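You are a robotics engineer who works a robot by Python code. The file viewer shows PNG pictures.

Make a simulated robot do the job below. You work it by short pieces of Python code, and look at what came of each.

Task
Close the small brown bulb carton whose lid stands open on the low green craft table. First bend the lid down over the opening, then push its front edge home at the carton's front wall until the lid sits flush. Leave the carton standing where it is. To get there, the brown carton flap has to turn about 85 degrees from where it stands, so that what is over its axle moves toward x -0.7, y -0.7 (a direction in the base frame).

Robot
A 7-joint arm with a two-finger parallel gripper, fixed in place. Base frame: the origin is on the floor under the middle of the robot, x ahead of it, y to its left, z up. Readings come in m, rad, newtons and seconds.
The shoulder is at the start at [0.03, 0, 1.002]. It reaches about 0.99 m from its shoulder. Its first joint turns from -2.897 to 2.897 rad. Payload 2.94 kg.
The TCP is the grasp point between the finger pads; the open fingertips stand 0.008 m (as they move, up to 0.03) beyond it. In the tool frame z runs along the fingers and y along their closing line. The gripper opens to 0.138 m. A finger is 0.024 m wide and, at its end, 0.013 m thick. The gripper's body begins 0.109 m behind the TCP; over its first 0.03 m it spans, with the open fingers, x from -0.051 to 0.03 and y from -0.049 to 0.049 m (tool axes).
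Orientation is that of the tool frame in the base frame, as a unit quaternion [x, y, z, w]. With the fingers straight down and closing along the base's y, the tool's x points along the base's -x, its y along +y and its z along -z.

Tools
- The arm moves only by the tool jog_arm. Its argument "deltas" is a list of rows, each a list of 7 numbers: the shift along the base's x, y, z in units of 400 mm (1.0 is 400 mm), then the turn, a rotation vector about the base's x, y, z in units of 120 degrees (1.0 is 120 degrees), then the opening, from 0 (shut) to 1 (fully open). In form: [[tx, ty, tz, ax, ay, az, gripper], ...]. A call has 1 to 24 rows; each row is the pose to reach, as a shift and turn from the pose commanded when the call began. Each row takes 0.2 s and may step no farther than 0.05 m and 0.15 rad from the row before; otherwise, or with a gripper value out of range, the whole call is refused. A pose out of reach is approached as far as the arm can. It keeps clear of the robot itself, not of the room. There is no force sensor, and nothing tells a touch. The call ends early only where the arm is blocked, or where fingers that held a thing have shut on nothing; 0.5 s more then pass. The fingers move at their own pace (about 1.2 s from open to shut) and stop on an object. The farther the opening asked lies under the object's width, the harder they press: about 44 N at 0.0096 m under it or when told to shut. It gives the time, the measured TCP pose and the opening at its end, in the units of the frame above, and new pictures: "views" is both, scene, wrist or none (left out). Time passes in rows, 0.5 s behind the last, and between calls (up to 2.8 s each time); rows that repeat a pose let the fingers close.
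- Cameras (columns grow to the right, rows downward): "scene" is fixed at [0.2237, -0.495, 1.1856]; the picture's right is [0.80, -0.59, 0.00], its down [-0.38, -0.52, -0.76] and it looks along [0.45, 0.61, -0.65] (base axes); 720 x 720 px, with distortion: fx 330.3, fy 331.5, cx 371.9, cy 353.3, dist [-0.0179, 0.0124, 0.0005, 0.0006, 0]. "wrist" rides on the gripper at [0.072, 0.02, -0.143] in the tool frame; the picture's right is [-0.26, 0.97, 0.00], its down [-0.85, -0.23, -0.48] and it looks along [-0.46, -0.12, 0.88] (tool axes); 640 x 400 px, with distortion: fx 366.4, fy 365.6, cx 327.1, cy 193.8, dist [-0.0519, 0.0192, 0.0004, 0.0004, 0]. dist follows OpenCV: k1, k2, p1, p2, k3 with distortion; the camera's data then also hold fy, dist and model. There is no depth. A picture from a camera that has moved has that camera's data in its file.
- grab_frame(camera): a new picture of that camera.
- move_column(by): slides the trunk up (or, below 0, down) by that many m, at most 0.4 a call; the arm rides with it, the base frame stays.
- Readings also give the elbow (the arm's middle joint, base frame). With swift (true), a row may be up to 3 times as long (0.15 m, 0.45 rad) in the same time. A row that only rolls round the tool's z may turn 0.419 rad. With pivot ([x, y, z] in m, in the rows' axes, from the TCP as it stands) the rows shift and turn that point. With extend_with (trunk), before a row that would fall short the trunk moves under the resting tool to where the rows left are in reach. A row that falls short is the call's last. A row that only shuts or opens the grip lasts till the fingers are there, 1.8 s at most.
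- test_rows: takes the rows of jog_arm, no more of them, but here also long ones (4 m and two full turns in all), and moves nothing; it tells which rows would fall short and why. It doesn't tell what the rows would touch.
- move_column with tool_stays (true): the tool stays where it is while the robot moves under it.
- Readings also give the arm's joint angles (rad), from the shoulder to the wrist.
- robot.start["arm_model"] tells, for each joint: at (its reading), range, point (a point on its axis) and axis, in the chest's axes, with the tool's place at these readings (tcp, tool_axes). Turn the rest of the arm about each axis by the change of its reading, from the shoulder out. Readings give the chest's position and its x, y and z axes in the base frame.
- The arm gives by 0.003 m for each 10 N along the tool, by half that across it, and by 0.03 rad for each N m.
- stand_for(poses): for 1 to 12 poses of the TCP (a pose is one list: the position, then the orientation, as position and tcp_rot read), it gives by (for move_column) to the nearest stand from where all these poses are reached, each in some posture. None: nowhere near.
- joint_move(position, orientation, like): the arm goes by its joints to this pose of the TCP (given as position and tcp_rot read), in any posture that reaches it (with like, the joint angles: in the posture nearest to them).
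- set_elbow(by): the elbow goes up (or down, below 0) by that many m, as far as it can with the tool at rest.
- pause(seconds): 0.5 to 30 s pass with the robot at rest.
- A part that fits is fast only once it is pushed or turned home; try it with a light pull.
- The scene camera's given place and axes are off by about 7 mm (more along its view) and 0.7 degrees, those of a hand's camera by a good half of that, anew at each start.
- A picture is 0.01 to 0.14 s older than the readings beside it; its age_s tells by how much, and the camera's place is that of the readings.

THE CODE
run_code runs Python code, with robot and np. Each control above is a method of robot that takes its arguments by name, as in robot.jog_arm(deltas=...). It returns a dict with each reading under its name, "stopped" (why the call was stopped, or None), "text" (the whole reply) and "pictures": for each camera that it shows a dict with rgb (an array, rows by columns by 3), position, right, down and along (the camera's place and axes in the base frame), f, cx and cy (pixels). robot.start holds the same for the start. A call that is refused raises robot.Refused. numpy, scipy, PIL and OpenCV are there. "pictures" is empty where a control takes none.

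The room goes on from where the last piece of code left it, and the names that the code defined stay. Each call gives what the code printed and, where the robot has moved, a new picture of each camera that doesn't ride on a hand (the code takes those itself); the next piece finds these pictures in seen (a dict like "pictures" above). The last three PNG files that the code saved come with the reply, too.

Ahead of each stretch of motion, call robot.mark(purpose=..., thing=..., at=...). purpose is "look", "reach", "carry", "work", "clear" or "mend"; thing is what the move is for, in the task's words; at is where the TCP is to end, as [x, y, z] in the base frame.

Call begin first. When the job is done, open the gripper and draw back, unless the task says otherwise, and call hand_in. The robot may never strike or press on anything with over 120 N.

Request:
begin()

```text
The code runs in /workdir/runs/start0.
t: 0.0
position: [0.5186, 0.2795, 0.7296]
tcp_rot: [0.0, 1.0, 0.001, 0.0]
gripper_width: 0.1381
joint angles: [-0.632, 0.831, -0.166, 1.513, 0.169, 0.812, 0.401]
elbow: [0.2633, 0.1695, 1.2195]
trunk travel left (down, up): [-0.222, 0.232]
chest position: [0.0001, 0.0009, 1.0011]
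chest axes: [[1.0, 0.0, 0.0], [0.0, 1.0, 0.0], [0.0, 0.0, 1.0]]
at 0 s; pictures: scene
```

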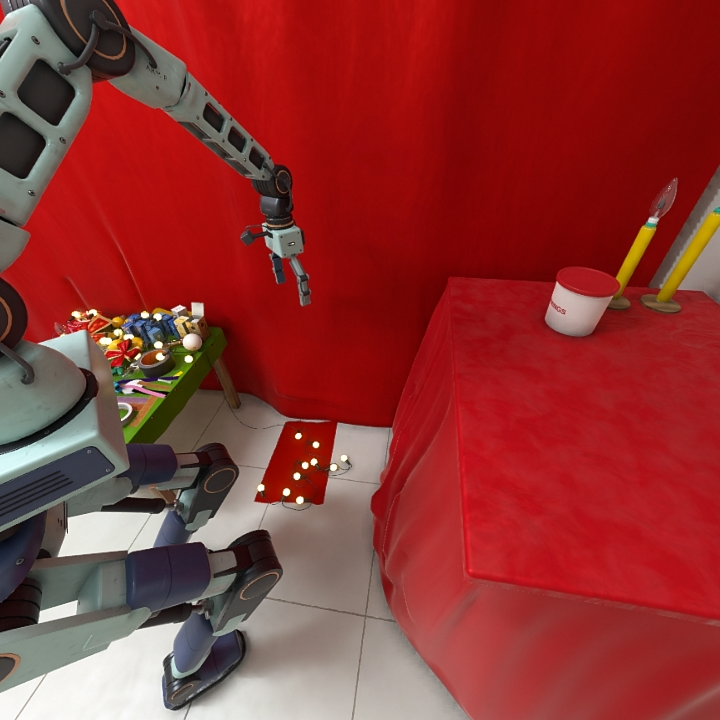

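```python
from PIL import Image
import cv2
print(robot.start.keys())
print(robot.start['arm_model'])
s=robot.start['pictures']['scene']
print({k:v for k,v in s.items() if k!='rgb'})
im=Image.fromarray(s['rgb']).crop((130,270,250,390)).resize((960,960),Image.LANCZOS); im.save('a.png')
r=robot.grab_frame(camera='wrist')
w=r['pictures']['wrist']
print({k:v for k,v in w.items() if k!='rgb'})
Image.fromarray(w['rgb']).save('w.png')
print(r['text'])
```

```text
dict_keys(['stopped', 'text', 't', 'position', 'tcp_rot', 'gripper_width', 'joint angles', 'elbow', 'trunk travel left (down, up)', 'chest position', 'chest axes', 'pictures', 'arm_model'])
{'at': [-0.63111, 0.8313, -0.16563, 1.51233, 0.16877, 0.81175, 0.4023], 'range': [[-2.86234, 2.86234], [-1.46608, 2.05949], [-2.56563, 2.56563], [0.03491, 2.56563], [-2.86234, 2.86234], [-2.00713, 2.00713], [-3.00197, 3.00197]], 'point': [[0.03, 0.0, -0.14], [0.03, 0.0, 0.0], [0.0944, 0.0471, 0.0728], [0.2664, 0.1658, 0.2177], [0.3603, 0.212, 0.1651], [0.5192, 0.2796, 0.0013], [0.5192, 0.2796, -0.0687]], 'axis': [[0.0, 0.0, -1.0], [-0.5901, 0.8073, 0.0], [0.5965, 0.436, 0.6739], [-0.4923, 0.8619, -0.1218], [0.6677, 0.2841, -0.6881], [-0.3915, 0.9202, 0.0], [0.0001, 0.0001, -1.0]], 'slides': [False, False, False, False, False, False, False], 'tcp': [0.5193, 0.2796, -0.2707], 'tool_axes': [[-1.0, 0.0, -0.0001], [0.0, 1.0, 0.0001], [0.0001, 0.0001, -1.0]]}
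{'position': array([ 0.2237, -0.495 ,  1.1856]), 'right': array([ 0.8049, -0.5934,  0.    ]), 'down': array([-0.3842, -0.5211, -0.7622]), 'along': array([ 0.4523,  0.6134, -0.6474]), 'f': 330.3, 'cx': 371.9, 'cy': 353.3, 'fy': 331.5, 'dist': array([-0.0179,  0.0124,  0.0005,  0.0006,  0.    ]), 'model': 'radial', 'age_s': 0.038}
{'position': array([0.4469, 0.298 , 0.8738]), 'right': array([ 2.616e-01,  9.652e-01, -2.000e-04]), 'down': array([ 0.8486, -0.23  ,  0.4764]), 'along': array([ 0.4598, -0.1248, -0.8792]), 'f': 366.4, 'cx': 327.1, 'cy': 193.8, 'fy': 365.6, 'dist': array([-0.0519,  0.0192,  0.0004,  0.0004,  0.    ]), 'model': 'radial', 'age_s': 0.021}
taken
at 0 s; pictures: a.png, w.png
```

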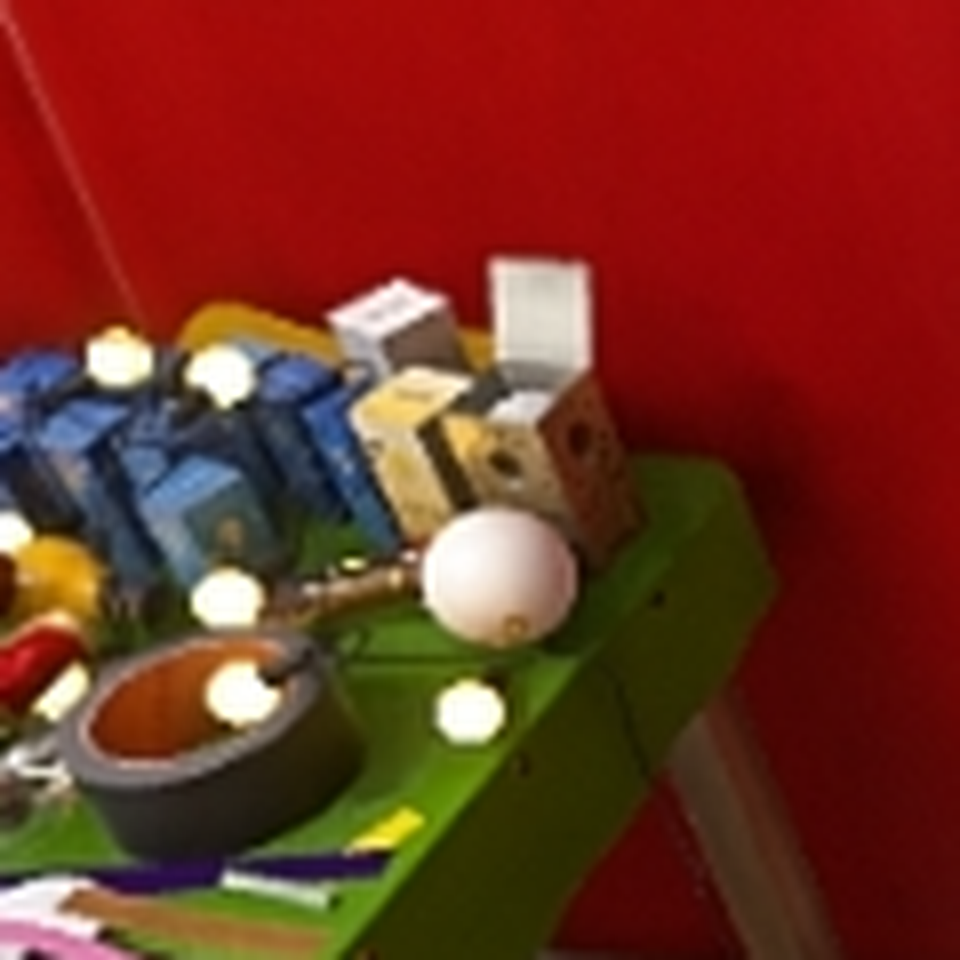

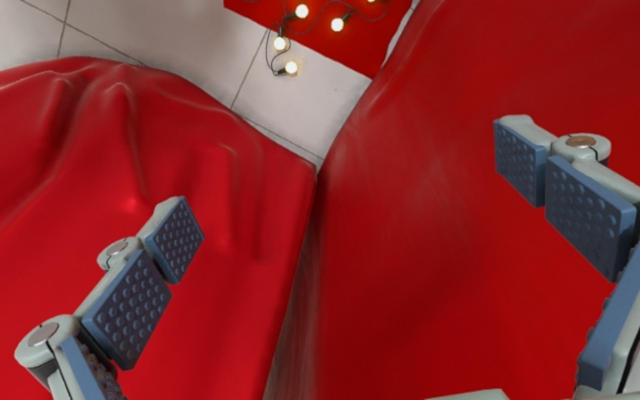

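```python
from scipy.spatial.transform import Rotation as R
def K(c): return np.array([[c['f'],0,c['cx']],[0,c['fy'],c['cy']],[0,0,1.]])
def Rc(c): return np.array([c['right'],c['down'],c['along']])
def ray(c,u,v):
    p=cv2.undistortPoints(np.array([[[u,v]]],float),K(c),np.array(c['dist']))[0,0]
    d=Rc(c).T@np.array([p[0],p[1],1]); return d/np.linalg.norm(d)
def atz(c,u,v,z):
    d=ray(c,u,v); return c['position']+d*(z-c['position'][2])/d[2]
def proj(c,P):
    P=np.atleast_2d(P).astype(float); q=(P-c['position'])@Rc(c).T
    return cv2.projectPoints(q,np.zeros(3),np.zeros(3),K(c),np.array(c['dist']))[0][:,0]
def tri(obs):
    A=np.zeros((3,3));b=np.zeros(3)
    for c,u,v in obs:
        d=ray(c,u,v);M=np.eye(3)-np.outer(d,d);A+=M;b+=M@c['position']
    P=np.linalg.solve(A,b)
    return P,[np.round(proj(c,P)[0]-[u,v],1) for c,u,v in obs]
np.set_printoptions(precision=4,suppress=True)
s0=s;w0=w
for n,p in dict(foot=(235,408),c1=(240,393),c2=(290,419),c3=(390,427),c0=(205,388),t1=(270,598),t2=(365,616),t3=(355,715),t4=(374,550)).items(): print(n,atz(s,*p,0))
for z in (0.4,0.45,0.5,0.55,0.6):
    print(z,'corner',atz(s,220,328,z),'edge',atz(s,130,440,z),'base',atz(s,209.5,336,z),'hingeR',atz(s,203.5,316,z),'hingeL',atz(s,191.5,315,z),'frontR',atz(s,197,323,z))
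print(tri([(s,345,458),(w,291,67)]))
for p in [(320,165),(345,125),(372,80),(410,10)]: print(atz(w,*p,0))
Image.fromarray(s['rgb']).crop((0,180,360,480)).resize((1080,900),Image.LANCZOS).save('a.png')
q=(R.from_euler('z',45,degrees=True)*R.from_quat([0,1,0,0])).as_quat()
print(robot.stand_for(poses=[[0.28,0.62,0.7,*q],[0.33,0.72,0.52,*q],[0.28,0.65,0.48,*q]]))
print(robot.test_rows(deltas=[[(0.27-0.5186)/.4,(0.61-0.2795)/.4,0,0,0,45/120,0],[(0.32-0.5186)/.4,(0.70-0.2795)/.4,-0.22/.4,0,0,45/120,0]])['text'])
```

```text
foot [0.3063 0.6914 0.    ]
c1 [0.3579 0.7704 0.    ]
c2 [0.485  0.4809 0.    ]
c3 [0.8201 0.1798 0.    ]
c0 [0.2291 0.9066 0.    ]
t1 [ 0.1426 -0.0934  0.    ]
t2 [ 0.3456 -0.2956  0.    ]
t3 [ 0.216  -0.4353  0.    ]
t4 [ 0.4696 -0.1728  0.    ]
0.4 corner [0.3705 0.7422 0.4   ] edge [-0.0011  0.352   0.4   ] base [0.3206 0.713  0.4   ] hingeR [0.3404 0.8721 0.4   ] hingeL [0.3009 0.9108 0.4   ] frontR [0.3043 0.8349 0.4   ]
0.45 corner [0.3612 0.6635 0.45  ] edge [0.0132 0.2981 0.45  ] base [0.3144 0.6361 0.45  ] hingeR [0.333  0.7851 0.45  ] hingeL [0.296  0.8214 0.45  ] frontR [0.2991 0.7502 0.45  ]
0.5 corner [0.3518 0.5847 0.5   ] edge [0.0275 0.2442 0.5   ] base [0.3083 0.5592 0.5   ] hingeR [0.3255 0.6981 0.5   ] hingeL [0.2911 0.7319 0.5   ] frontR [0.294  0.6656 0.5   ]
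0.55 corner [0.3425 0.506  0.55  ] edge [0.0418 0.1903 0.55  ] base [0.3021 0.4823 0.55  ] hingeR [0.3181 0.6111 0.55  ] hingeL [0.2862 0.6424 0.55  ] frontR [0.2889 0.5809 0.55  ]
0.6 corner [0.3331 0.4272 0.6   ] edge [0.0561 0.1364 0.6   ] base [0.2959 0.4054 0.6   ] hingeR [0.3107 0.524  0.6   ] hingeL [0.2813 0.5529 0.6   ] frontR [0.2838 0.4963 0.6   ]
(array([ 0.5723,  0.1768, -0.0129]), [array([-2.,  1.]), array([0.2, 4. ])])
[0.8166 0.1785 0.    ]
[0.7287 0.2672 0.    ]
[0.6392 0.3542 0.    ]
[0.5145 0.4647 0.    ]
{'stopped': None, 'text': 'by: None', 'by': None, 'pictures': {}}
would fall short: row 2 (row 2: the arm is stretched; short by 0.122 m and 0.0 rad; no clear posture reaches the last pose from here; with extend_with the robot looks for a place from which the rows are in reach)
at 0 s; pictures: scene, a.png
```

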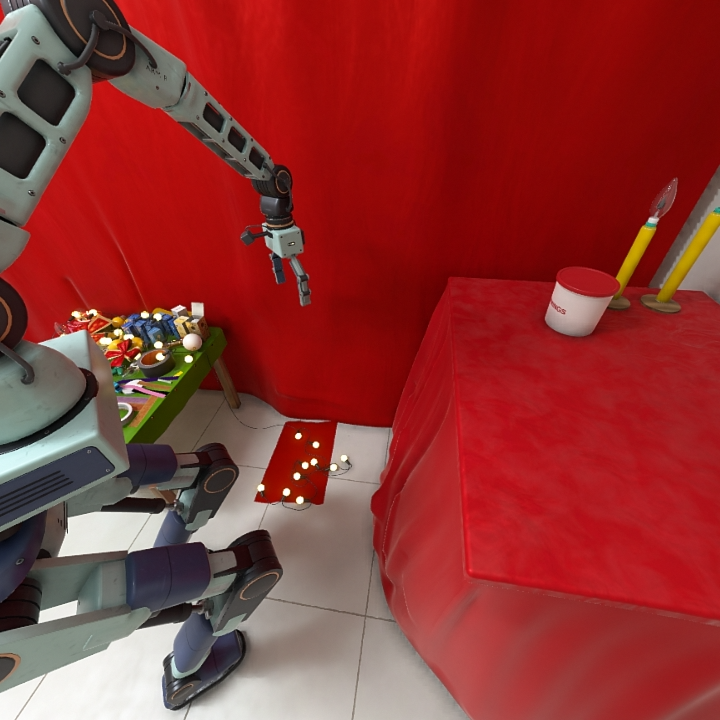

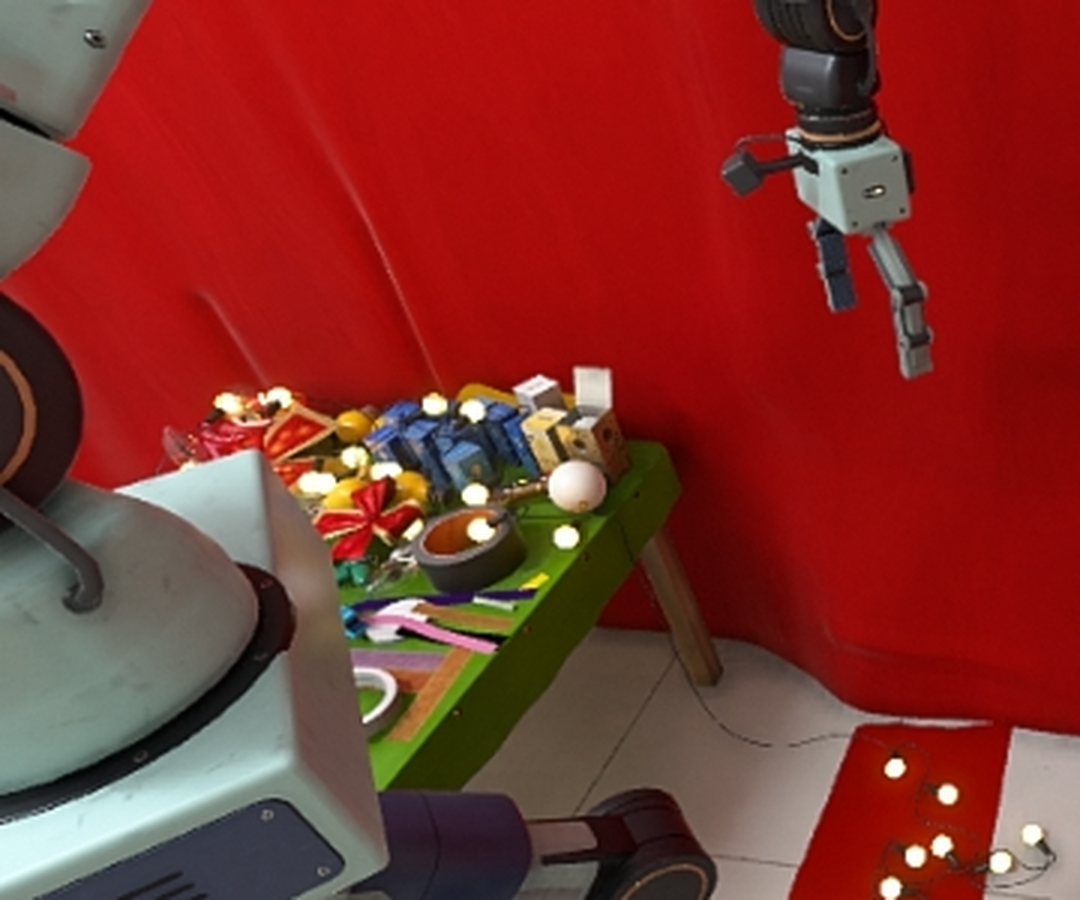

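```python
R0=R.from_quat([0,1,0,0])
def ori(yaw,lean): return R.from_euler('z',yaw,degrees=True)*R.from_euler('y',-lean,degrees=True)*R0
print(ori(45,12).as_matrix())
cur_p=np.array(robot.start['position']);cur_R=R.from_quat(robot.start['tcp_rot'])
def rows_for(poses,g=0):
    return [[*((np.array(p)-cur_p)/.4),*((Rr*cur_R.inv()).as_rotvec()/np.radians(120)),g] for p,Rr in poses]
def line(p1,R1,n,p0=None,Ra=None):
    p0=cur_p if p0 is None else np.array(p0); Ra=cur_R if Ra is None else Ra
    rv=(R1*Ra.inv()).as_rotvec();out=[]
    for i in range(1,n+1):
        t=i/n;t=t*t*(3-2*t)
        out.append((p0+(np.array(p1)-p0)*t,R.from_rotvec(rv*t)*Ra))
    return out
def go(poses,g=0,views='both'):
    global cur_p,cur_R
    r=robot.jog_arm(deltas=[[float(x) for x in row] for row in rows_for(poses,g)],views=views)
    cur_p,cur_R=np.array(poses[-1][0]),poses[-1][1]
    print(r['text']);return r
P=line([0.29,0.56,0.70],ori(45,12),14)
t=robot.test_rows(deltas=[[float(x) for x in row] for row in rows_for(P)]);print(t['text'])
if 'would fall short' not in t['text']:
    robot.mark(purpose='reach',thing='lid of the brown bulb carton',at=[0.29,0.56,0.70])
    r1=go(P); w1=r1['pictures']['wrist']; s1=r1['pictures']['scene']
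    Image.fromarray(w1['rgb']).resize((1280,800),Image.LANCZOS).save('w.png')
```

```text
[[-0.6917 -0.7071  0.147 ]
 [-0.6917  0.7071  0.147 ]
 [-0.2079  0.     -0.9781]]
every row is in reach
t: 3.2
position: [0.2912, 0.561, 0.702]
tcp_rot: [-0.379, 0.919, 0.04, 0.098]
gripper_width: 0.0001
joint angles: [-1.211, 0.895, -0.061, 1.499, -0.063, 0.555, 0.447]
elbow: [0.1382, 0.2827, 1.1996]
joints allow a turn about the tool's z of: [3.316, -4.189]
trunk travel left (down, up): [-0.222, 0.232]
chest position: [0.0001, 0.001, 1.0011]
chest axes: [[1.0, 0.0, 0.0], [0.0, 1.0, -0.0001], [0.0, 0.0001, 1.0]]
at 3 s; pictures: scene, w.png
```

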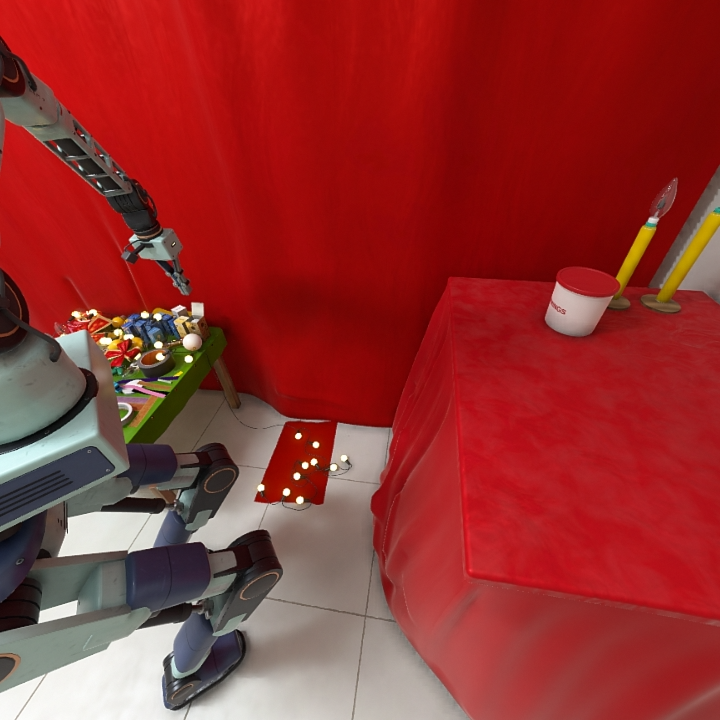

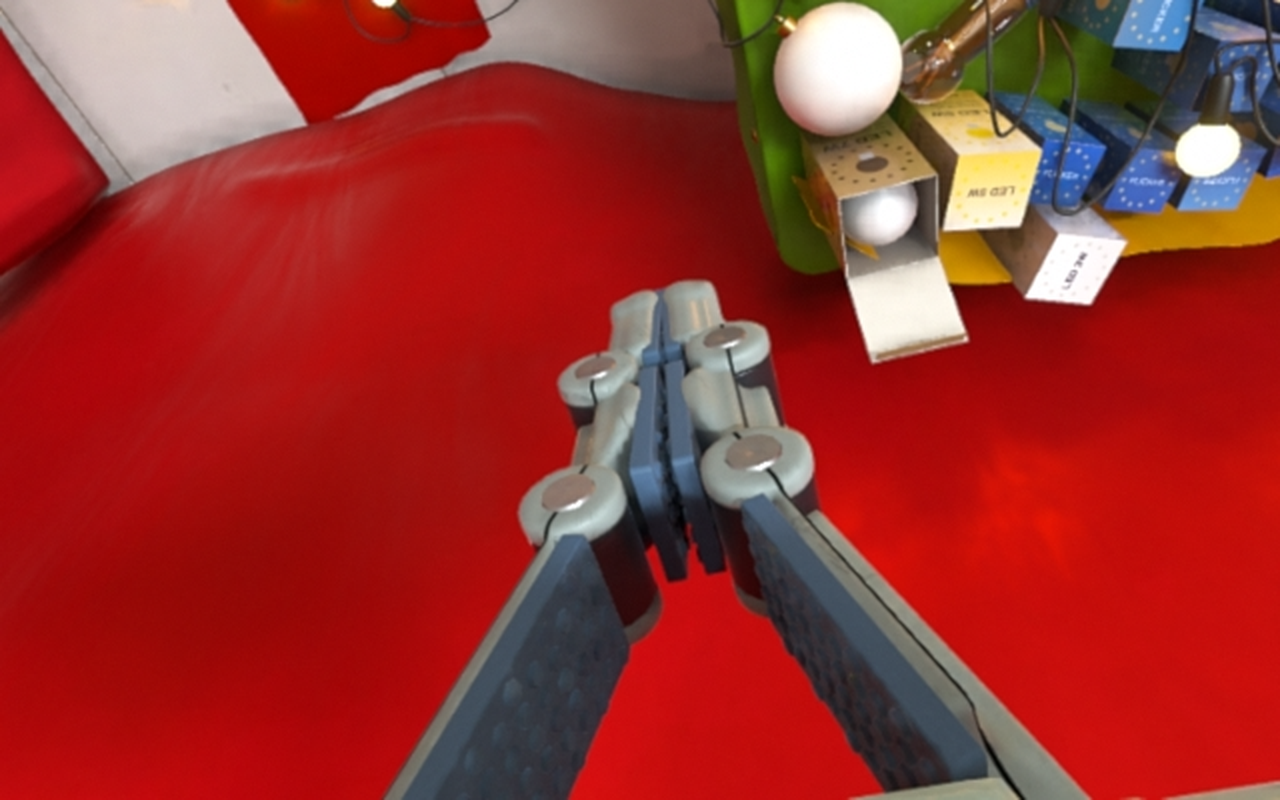

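```python
def avg(cam,n=6):
    L=[robot.grab_frame(camera=cam)['pictures'][cam] for _ in range(n)]
    c=dict(L[-1]);c['rgb']=np.mean([l['rgb'].astype(float) for l in L],0).round().astype(np.uint8);return c
def crop(c,box,k,name):
    im=Image.fromarray(c['rgb']).crop(box);im=im.resize((im.width*k,im.height*k),Image.BICUBIC);im.save(name);return im
w1=avg('wrist',3);s1=avg('scene',3)
crop(w1,(385,45,515,195),7,'w.png');crop(s1,(160,265,230,345),13,'a.png')
print({k:v for k,v in w1.items() if k!='rgb'})
```

```text
{'position': array([0.2062, 0.5035, 0.8266]), 'right': array([-0.4985,  0.8653,  0.0528]), 'down': array([0.6798, 0.3523, 0.6432]), 'along': array([ 0.538 ,  0.3566, -0.7638]), 'f': 366.4, 'cx': 327.1, 'cy': 193.8, 'fy': 365.6, 'dist': array([-0.0519,  0.0192,  0.0004,  0.0004,  0.    ]), 'model': 'radial', 'age_s': 0.042}
at 3 s; pictures: w.png, a.png
```

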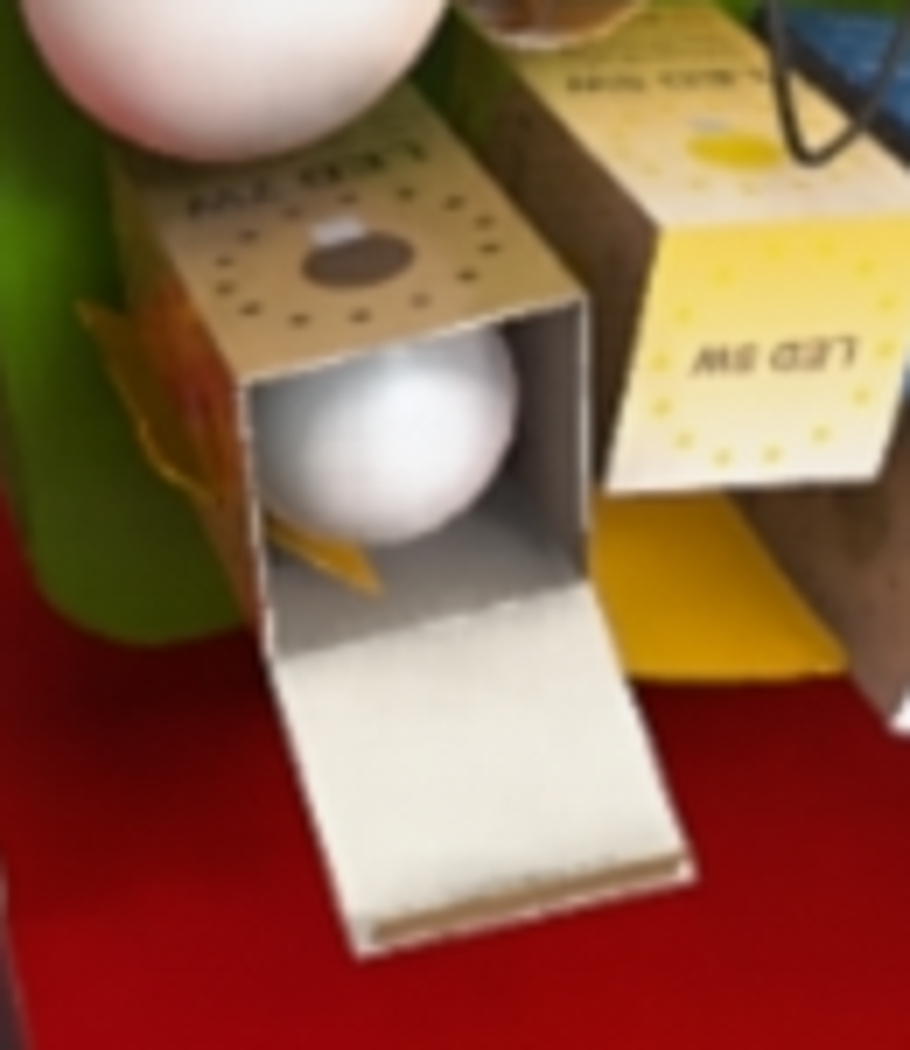

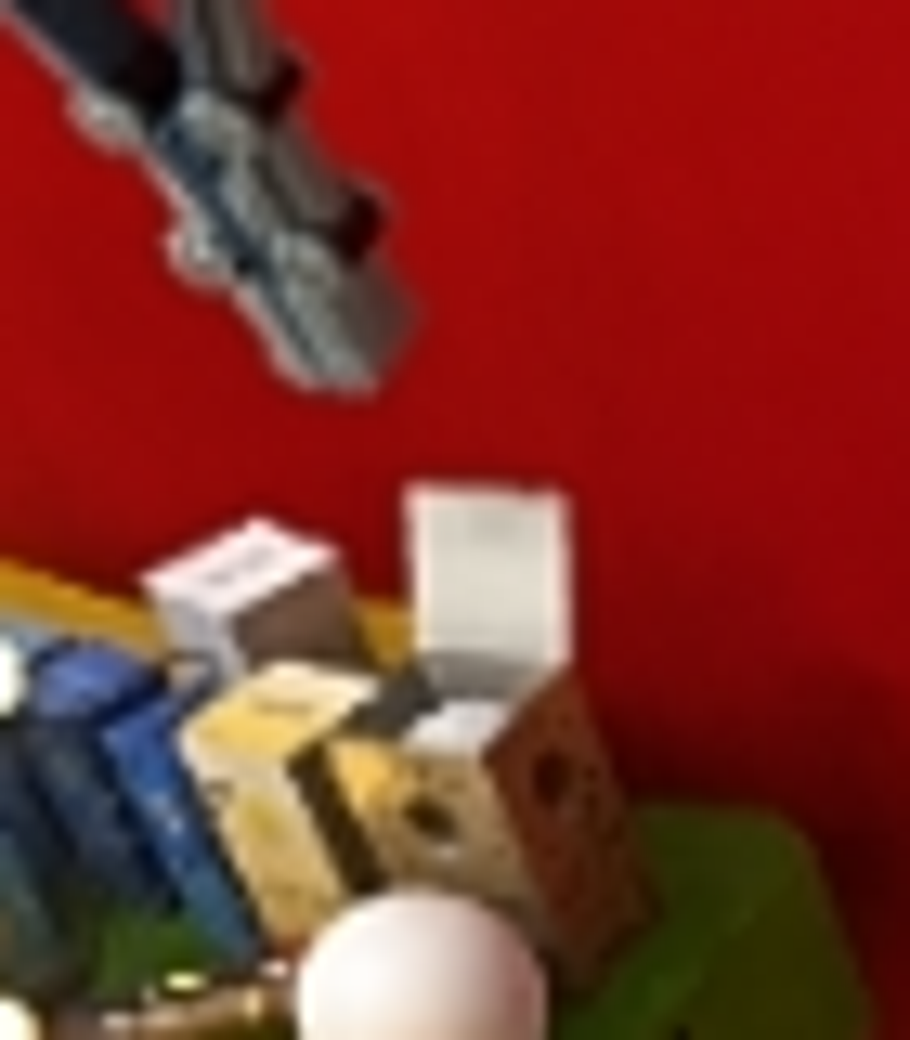

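```python
def un(box,k,p): return (box[0]+p[0]/k-.5,box[1]+p[1]/k-.5)
W1={n:un((385,45),7,p) for n,p in dict(FR=(241,380),FL=(586,293),HR=(273,665),HL=(590,581),TR=(358,960),TL=(697,880)).items()}
S1={n:un((160,265),13,p) for n,p in dict(FR=(482,752),FL=(325,738),HR=(570,660),HL=(418,650),TR=(568,492),TL=(405,484)).items()}
C={}
for n in W1:
    C[n],e=tri([(w1,*W1[n]),(s1,*S1[n])]);print(n,C[n],e)
for a,b in [('FR','FL'),('HR','HL'),('TR','TL'),('FR','HR'),('FL','HL'),('HR','TR'),('HL','TL')]: print(a,b,C[b]-C[a],np.linalg.norm(C[b]-C[a]))
Rt=R.from_quat(r1['tcp_rot']);pt=np.array(r1['position'])
for L in (0.008,0.015,0.02,0.03):
    pts=pt+Rt.apply([[0.012,0,L],[0.012,-0.013,L],[-0.012,-0.013,L],[0.012,0.013,L]])
    print(L,(proj(w1,pts)+.5)*2,(proj(s1,pts)+.5-[160,265])*13)
```

```text
FR [0.2926 0.6782 0.4949] [array([-0.7,  1.7]), array([-0.4,  0.3])]
FL [0.2585 0.7132 0.4944] [array([-1. ,  1.8]), array([-0.5,  0.3])]
HR [0.3267 0.7132 0.4941] [array([-0.2,  0.6]), array([-0.1,  0.1])]
HL [0.2923 0.7485 0.4921] [array([-0.4,  0.9]), array([-0.2,  0.2])]
TR [0.3447 0.7311 0.5356] [array([ 0.1, -0.2]), array([ 0., -0.])]
TL [0.3088 0.7667 0.5346] [array([ 0.3, -1. ]), array([ 0.2, -0.2])]
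FR FL [-0.0342  0.035  -0.0005] 0.04888108923352778
HR HL [-0.0344  0.0353 -0.0019] 0.04931411540846909
TR TL [-0.0359  0.0357 -0.001 ] 0.0505983863819739
FR HR [ 0.0341  0.0349 -0.0009] 0.04880587718363241
FL HL [ 0.0338  0.0353 -0.0023] 0.04891204953282993
HR TR [0.018  0.0179 0.0415] 0.04866409191051563
HL TL [0.0166 0.0183 0.0425] 0.049104461262969315
0.008 [[644.7509 316.422 ]
 [589.0447 330.4177]
 [619.3639 418.9164]
 [701.5911 302.1948]] [[289.1136 319.1047]
 [340.3907 323.2053]
 [390.2168 254.5197]
 [238.0022 315.0163]]
0.015 [[645.184  304.7069]
 [591.4897 318.3069]
 [620.6223 404.5204]
 [699.9269 290.8978]] [[303.6854 342.0715]
 [354.7016 346.187 ]
 [404.0491 277.5458]
 [252.8336 337.9683]]
0.02 [[645.4747 296.8521]
 [593.1316 310.1812]
 [621.4712 394.82  ]
 [698.8111 283.3284]] [[313.996  358.3223]
 [364.8275 362.4482]
 [413.8378 293.8406]
 [263.328  354.2089]]
0.03 [[646.0143 282.2895]
 [596.181  295.1038]
 [623.0559 376.7331]
 [696.7425 269.3051]] [[334.3767 390.4455]
 [384.8431 394.5914]
 [433.1902 326.0558]
 [284.072  386.3122]]
at 3 s; pictures: none, as the robot has not moved
```

```python
U=np.array([1,1,0])/2**.5;V=np.array([-1,1,0])/2**.5;Z=np.array([0,0,1.]);B=np.array([U,V,Z])
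print('ball',tri([(w1,419,34),(s1,192,341.5)]))
robot.mark(purpose='reach',thing='lid of the brown bulb carton',at=[0.29,0.56,0.60])
r2=robot.move_column(by=-0.10);print(r2['text'])
cur_p=cur_p+[0,0,-0.10]
w2=avg('wrist',4);s2=avg('scene',3)
Image.fromarray(w2['rgb']).resize((1280,800),Image.LANCZOS).save('w.png')
```

```text
ball (array([0.2512, 0.6629, 0.4349]), [array([-1.6,  2.9]), array([-0.8,  0.4])])
t: 5.0
position: [0.2898, 0.5599, 0.6025]
tcp_rot: [-0.378, 0.92, 0.041, 0.097]
gripper_width: 0.0001
joint angles: [-1.218, 0.894, -0.072, 1.501, -0.047, 0.555, 0.435]
elbow: [0.1368, 0.2831, 1.101]
trunk travel left (down, up): [-0.122, 0.332]
chest position: [-0.0009, -0.0008, 0.9015]
chest axes: [[1.0, 0.0, 0.0], [0.0, 1.0, 0.0], [0.0, 0.0, 1.0]]
at 5 s; pictures: scene, w.png
```

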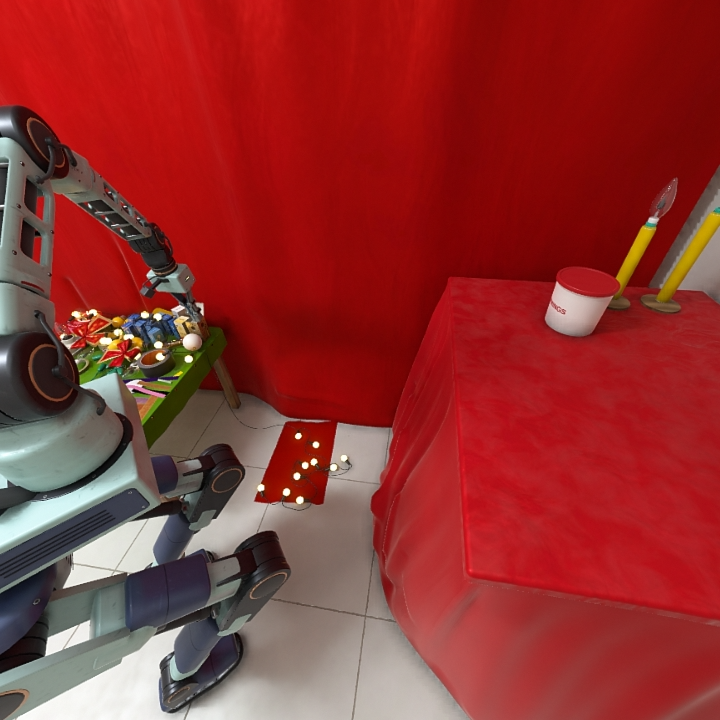

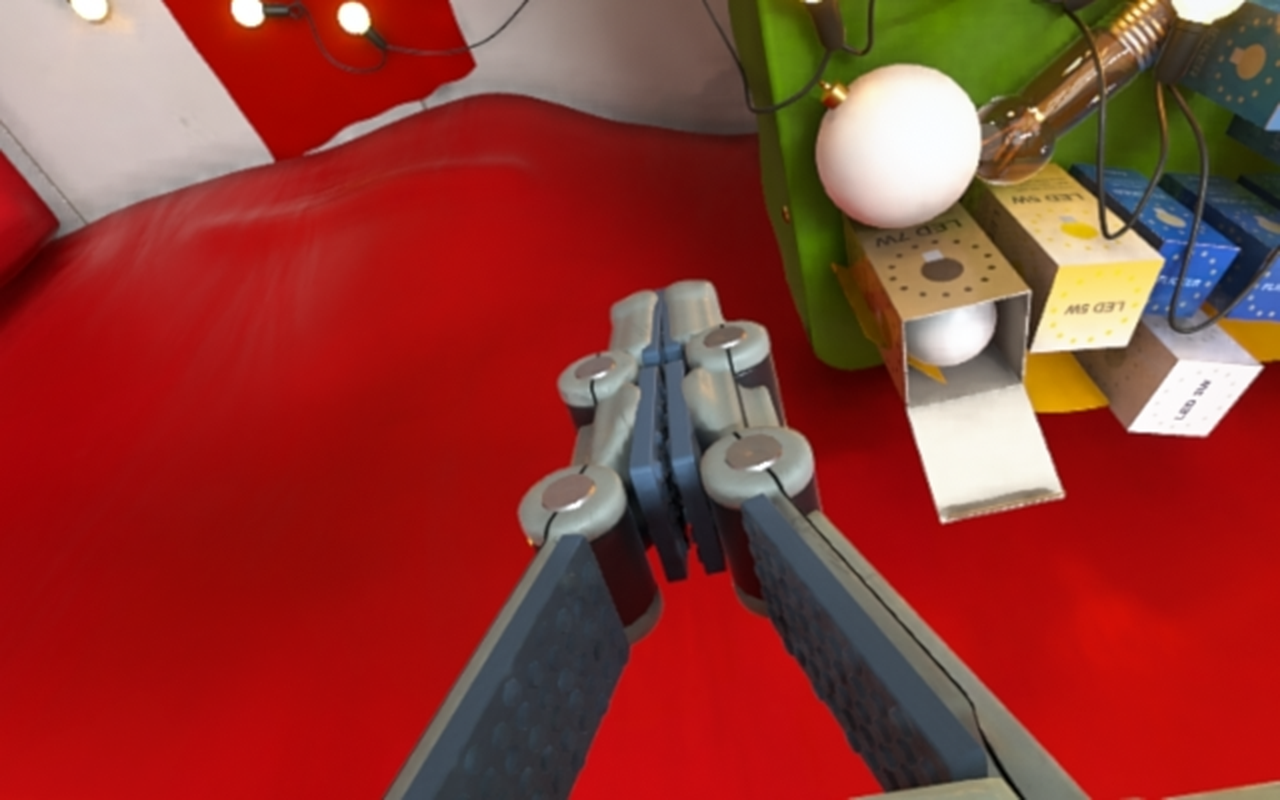

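```python
crop(w2,(400,110,560,280),6,'w.png')
def enh(c,s1_=1.2,s2_=12,g=14):
    a=c['rgb'].astype(np.float32);a=a[...,0]*0.6+a[...,1]+a[...,2]*0.5
    return np.clip(128+g*(cv2.GaussianBlur(a,(0,0),s1_)-cv2.GaussianBlur(a,(0,0),s2_)),0,255).astype(np.uint8)
Image.fromarray(np.vstack([enh(w1),enh(w2)])).resize((1024,1280)).save('e.png')
Image.fromarray(enh(s1,0.8,10)).crop((0,100,400,450)).resize((1200,1050)).save('a.png')
```

```text
at 5 s; pictures: w.png, e.png, a.png
```

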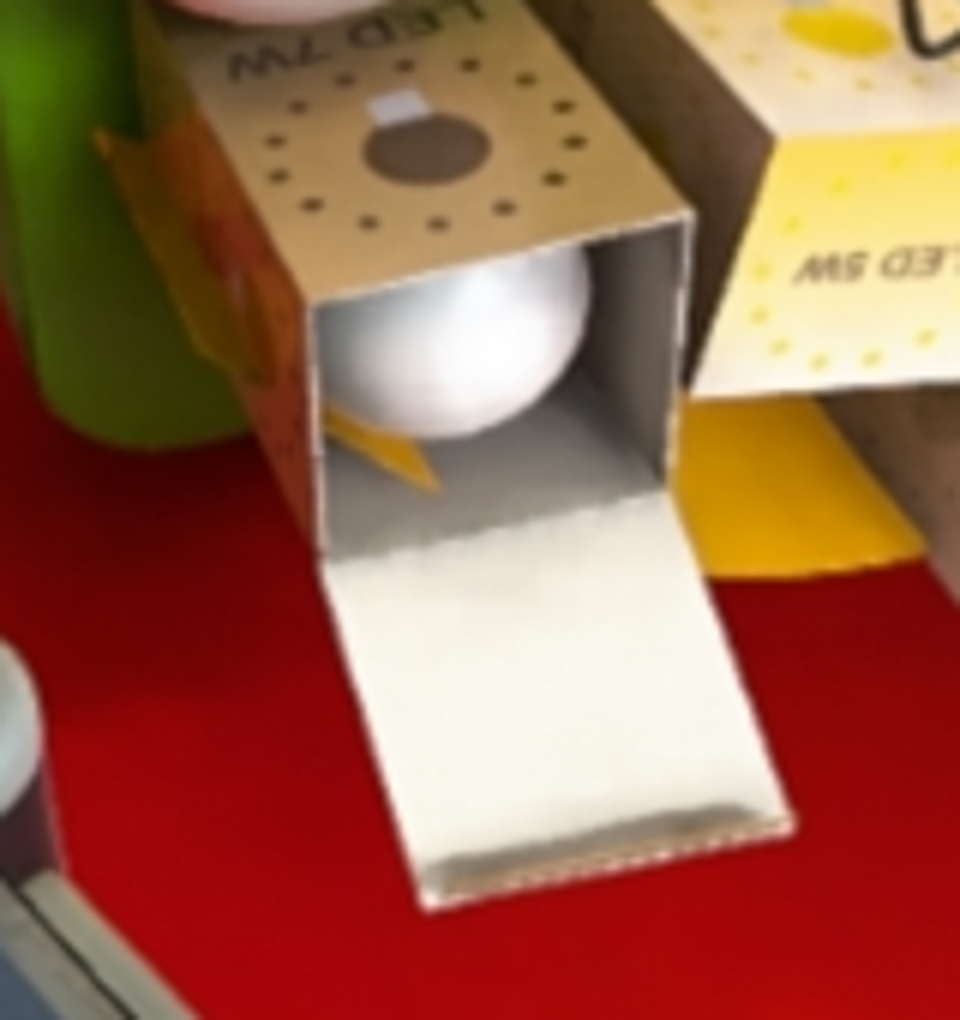

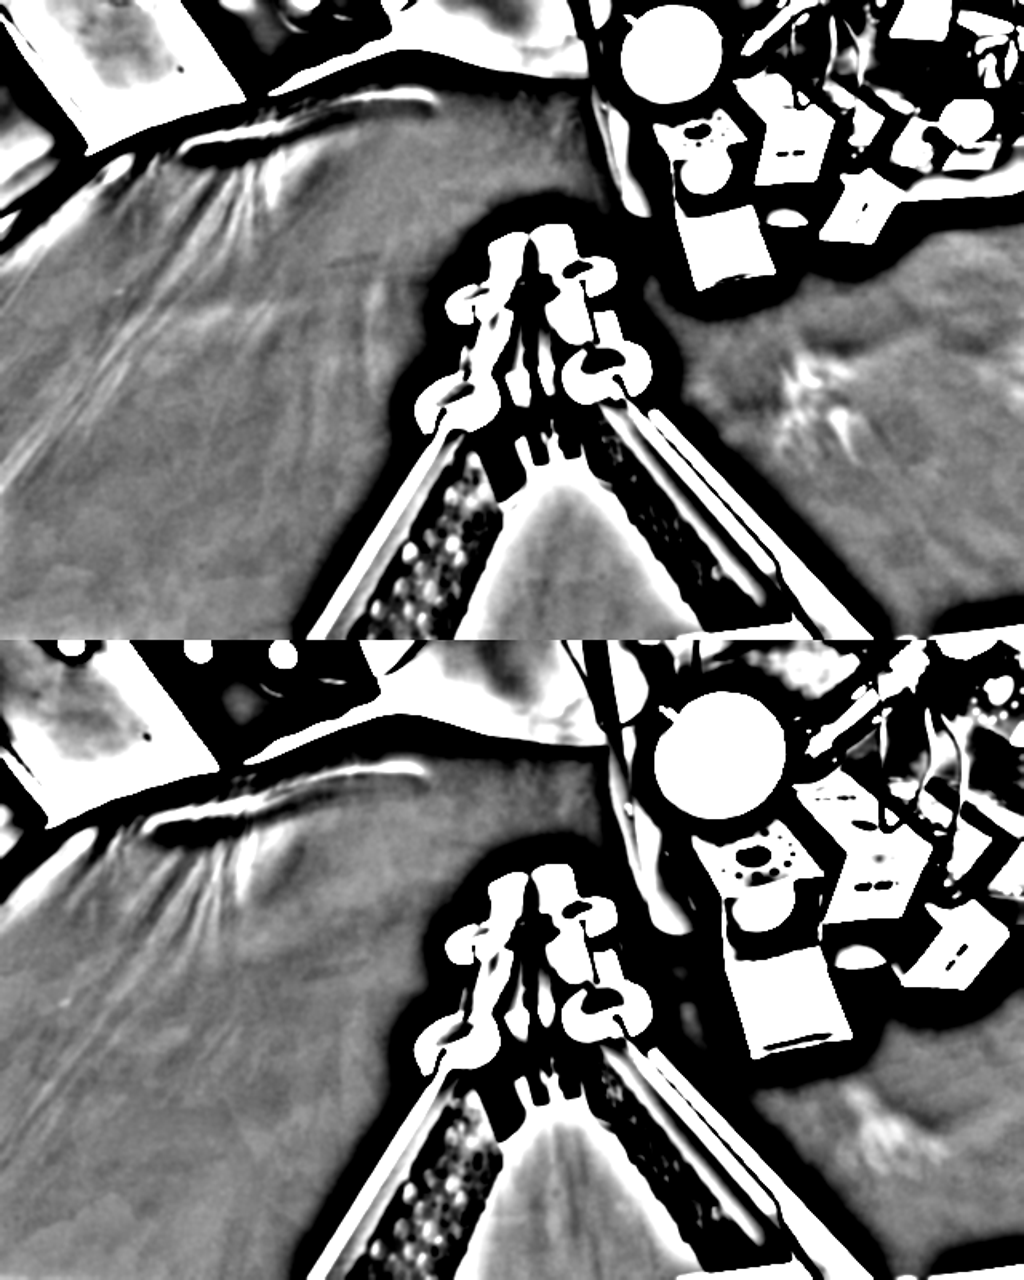

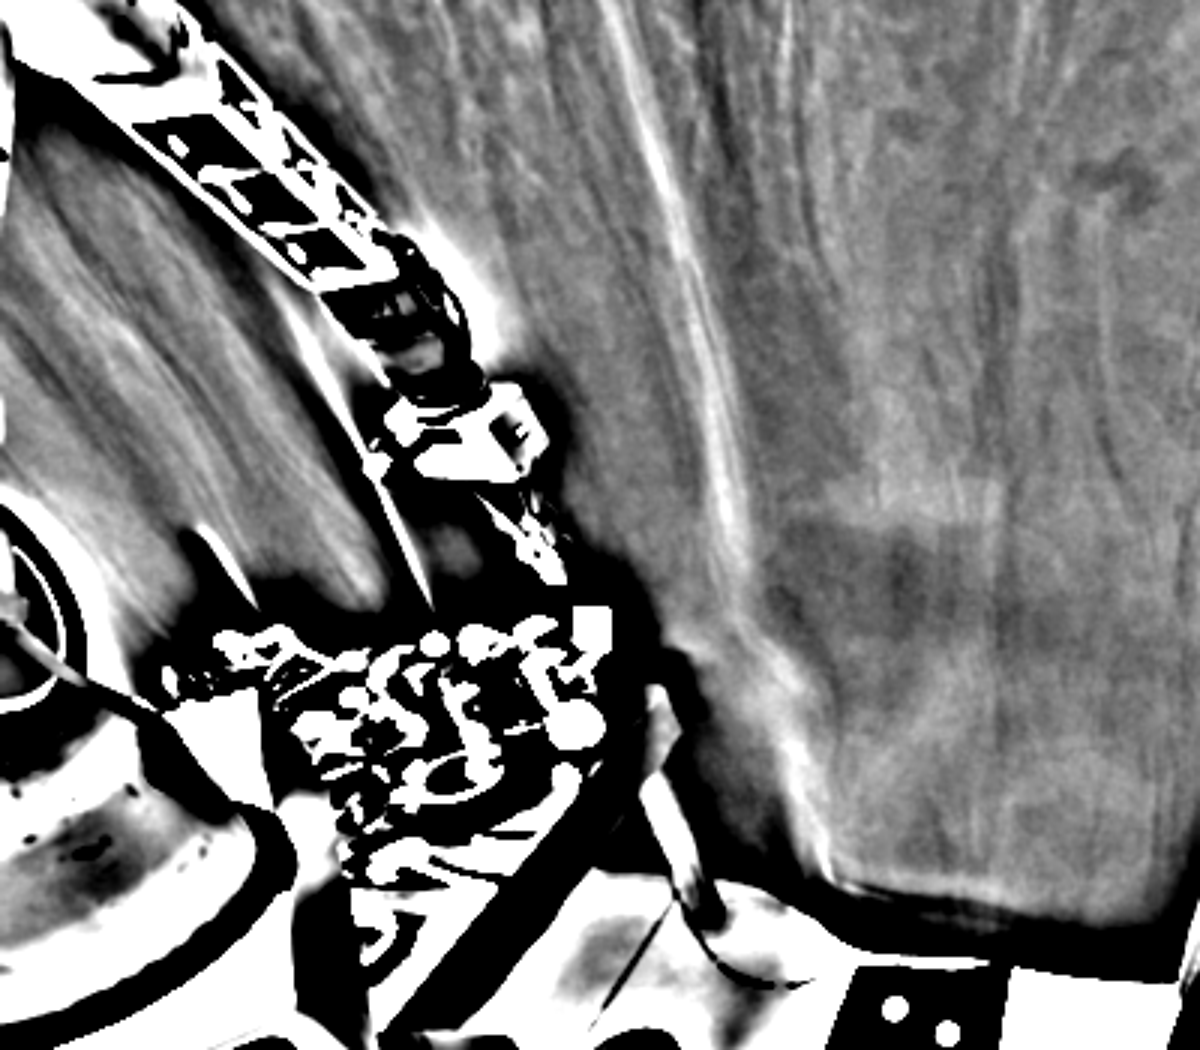

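```python
W2={n:un((400,110),6,p) for n,p in dict(FR=(310,300),FL=(692,209),HR=(323,568),HL=(669,490),TR=(426,913),TL=(798,831)).items()}
for n in W1:
    a,e=tri([(w1,*W1[n]),(w2,*W2[n])]);b,e2=tri([(w1,*W1[n]),(w2,*W2[n]),(s1,*S1[n])]);print(n,B@a,e,B@b,e2)
print('patch',B@tri([(w1,503,225),(w2,536,284)])[0],tri([(w1,503,225),(w2,536,284)])[1])
print('table corner',B@tri([(w1,405,137),(w2,424,184.5)])[0])
def rect(c,u,vr=(0.1,0.6),zr=(0.75,0.3),st=0.002):
    vv,zz=np.meshgrid(np.arange(vr[1],vr[0],-st),np.arange(zr[0],zr[1],-st))
    P=u*U+vv[...,None]*V+zz[...,None]*Z
    p=proj(c,P.reshape(-1,3)).reshape(*vv.shape,2).astype(np.float32)
    return cv2.remap(c['rgb'].astype(np.float32),p[...,0],p[...,1],cv2.INTER_LINEAR)
def hp(a):
    m=((a[...,0]>60)&(a[...,1]<0.2*a[...,0])).astype(np.uint8);m=cv2.erode(m,np.ones((7,7))).astype(np.float32)
    r=a[...,0];g=lambda s:cv2.GaussianBlur(r*m,(0,0),s)/(cv2.GaussianBlur(m,(0,0),s)+1e-6)
    return (g(1.0)-g(6))*m,m
for u in np.arange(0.76,1.0,0.01):
    out=[]
    for ca,cb in((w1,w2),(w1,s1),(w2,s2)):
        for vr in((0.15,0.33),(0.3,0.5)):
            (a,ma),(b,mb)=hp(rect(ca,u,vr)),hp(rect(cb,u,vr));m=(ma*mb)>0
            out.append(np.corrcoef(a[m],b[m])[0,1] if m.sum()>50 else 0)
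    print(round(u,2),np.round(out,2))
```

```text
FR [0.6755 0.2698 0.5122] [array([-0.5,  0.3]), array([ 0.7, -0.4])] [0.6875 0.2732 0.4951] [array([-0. ,  2.5]), array([-1.2, -1.8]), array([-0.4,  0.1])]
FL [0.6763 0.3165 0.5114] [array([-0.4,  0.4]), array([ 0.6, -0.4])] [0.6882 0.3226 0.4945] [array([0.1, 2.5]), array([-2.2, -1.7]), array([-0.6,  0.1])]
HR [0.723  0.2699 0.5109] [array([-0.4,  0.2]), array([ 0.6, -0.3])] [0.7358 0.2732 0.4953] [array([0. , 1.6]), array([-0.7, -2.6]), array([-0.1, -0.2])]
HL [0.7197 0.315  0.5144] [array([-0.5,  0.3]), array([ 0.6, -0.4])] [0.7368 0.3228 0.4936] [array([0.4, 2.1]), array([-1.9, -3.4]), array([-0.3, -0.3])]
TR [0.7446 0.2687 0.5541] [array([-0.5,  0.2]), array([ 0.6, -0.3])] [0.7597 0.2722 0.5389] [array([-0. ,  1.3]), array([-1.4, -4.4]), array([-0.1, -0.7])]
TL [0.7453 0.3159 0.5534] [array([-0.3,  0.2]), array([ 0.4, -0.2])] [0.7588 0.3221 0.5389] [array([0.3, 0.5]), array([-2. , -4.8]), array([-0. , -0.9])]
patch [0.9147 0.3702 0.4836] [array([-0.5,  0.3]), array([ 0.6, -0.3])]
table corner [0.7751 0.2639 0.4208]
0.76 [0.25 0.21 0.02 0.18 0.13 0.  ]
0.77 [ 0.31  0.23 -0.08  0.36  0.15  0.  ]
0.78 [ 0.39  0.32 -0.12  0.46  0.12 -0.5 ]
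0.79 [ 0.49  0.43  0.    0.5   0.04 -0.32]
0.8 [0.58 0.52 0.19 0.36 0.11 0.16]
0.81 [0.64 0.58 0.43 0.23 0.3  0.46]
0.82 [0.65 0.59 0.55 0.2  0.44 0.63]
0.83 [0.62 0.58 0.52 0.15 0.52 0.58]
0.84 [0.55 0.53 0.37 0.1  0.57 0.4 ]
0.85 [0.47 0.47 0.23 0.02 0.54 0.28]
0.86 [ 0.38  0.4   0.16 -0.04  0.44  0.16]
0.87 [ 0.32  0.35  0.12 -0.06  0.27  0.04]
0.88 [ 0.27  0.3   0.03 -0.06  0.15 -0.01]
0.89 [ 0.28  0.25 -0.07 -0.04  0.04 -0.05]
0.9 [ 0.26  0.21 -0.11 -0.06 -0.08 -0.1 ]
0.91 [ 0.27  0.17 -0.08 -0.09 -0.11 -0.11]
0.92 [ 0.27  0.13 -0.08 -0.12 -0.04 -0.15]
0.93 [ 0.2   0.1  -0.09 -0.11  0.07 -0.14]
0.94 [ 0.18  0.06 -0.08 -0.01  0.15 -0.12]
0.95 [ 0.23  0.04 -0.    0.06  0.26 -0.08]
0.96 [ 0.27  0.03  0.08  0.07  0.34 -0.04]
0.97 [ 0.36  0.03  0.18  0.08  0.35 -0.02]
0.98 [ 0.41  0.03  0.21  0.09  0.27 -0.01]
0.99 [0.38 0.03 0.08 0.07 0.07 0.03]
at 5 s; pictures: none, as the robot has not moved
```

```python
def uvz(u,v,z): return u*U+v*V+z*Z
def test(P): 
    return robot.test_rows(deltas=[[float(x) for x in row] for row in rows_for(P)])['text']
for ln in (20,23,26,29,32):
    print(ln,test([(uvz(0.70,0.296,0.61),ori(45,22)),(uvz(0.757,0.297,0.585),ori(45,ln)),(uvz(0.773,0.297,0.552),ori(45,ln))]))
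P=line(uvz(0.705,0.296,0.608),ori(45,22),8)
t=test(P);print(t)
if 'would fall short' not in t:
    robot.mark(purpose='reach',thing='lid of the brown bulb carton',at=[float(x) for x in P[-1][0]])
    r3=go(P,views='none'); w3=avg('wrist',4);s3=avg('scene',3)
    Image.fromarray(w3['rgb']).resize((1280,800),Image.LANCZOS).save('w.png');crop(s3,(160,265,230,345),13,'a.png')
```

```text
20 would fall short: row 2, 3 (row 2: the arm is stretched; short by 0.008 m and 0.0 rad; no clear posture reaches the last pose from here; it does with the tool turned by [0.506, -0.017, 0.122] rad about the base axes; with extend_with the robot looks for a place from which the rows are in reach)
23 would fall short: row 3 (row 3: the arm is stretched; short by 0.028 m and 0.0 rad; no clear posture reaches the last pose from here; it does with the tool turned by [0.506, -0.017, 0.14] rad about the base axes; with extend_with the robot looks for a place from which the rows are in reach)
26 would fall short: row 3 (row 3: the arm is stretched; short by 0.005 m and 0.0 rad; the last pose is in reach with the trunk moved by -0.05 m; with extend_with the robot looks for a place from which the rows are in reach)
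29 every row is in reach
32 every row is in reach
every row is in reach
t: 7.0
position: [0.2891, 0.7087, 0.6109]
tcp_rot: [-0.374, 0.907, 0.071, 0.177]
gripper_width: 0.0001
joint angles: [-1.353, 1.176, -0.152, 0.93, -0.082, 0.71, 0.59]
elbow: [0.1088, 0.3382, 1.0076]
joints allow a turn about the tool's z of: [2.793, -4.014]
trunk travel left (down, up): [-0.122, 0.332]
chest position: [-0.0009, -0.0008, 0.9015]
chest axes: [[1.0, 0.0, 0.0], [0.0, 1.0, 0.0], [0.0, 0.0, 1.0]]
at 7 s; pictures: scene, w.png, a.png
```

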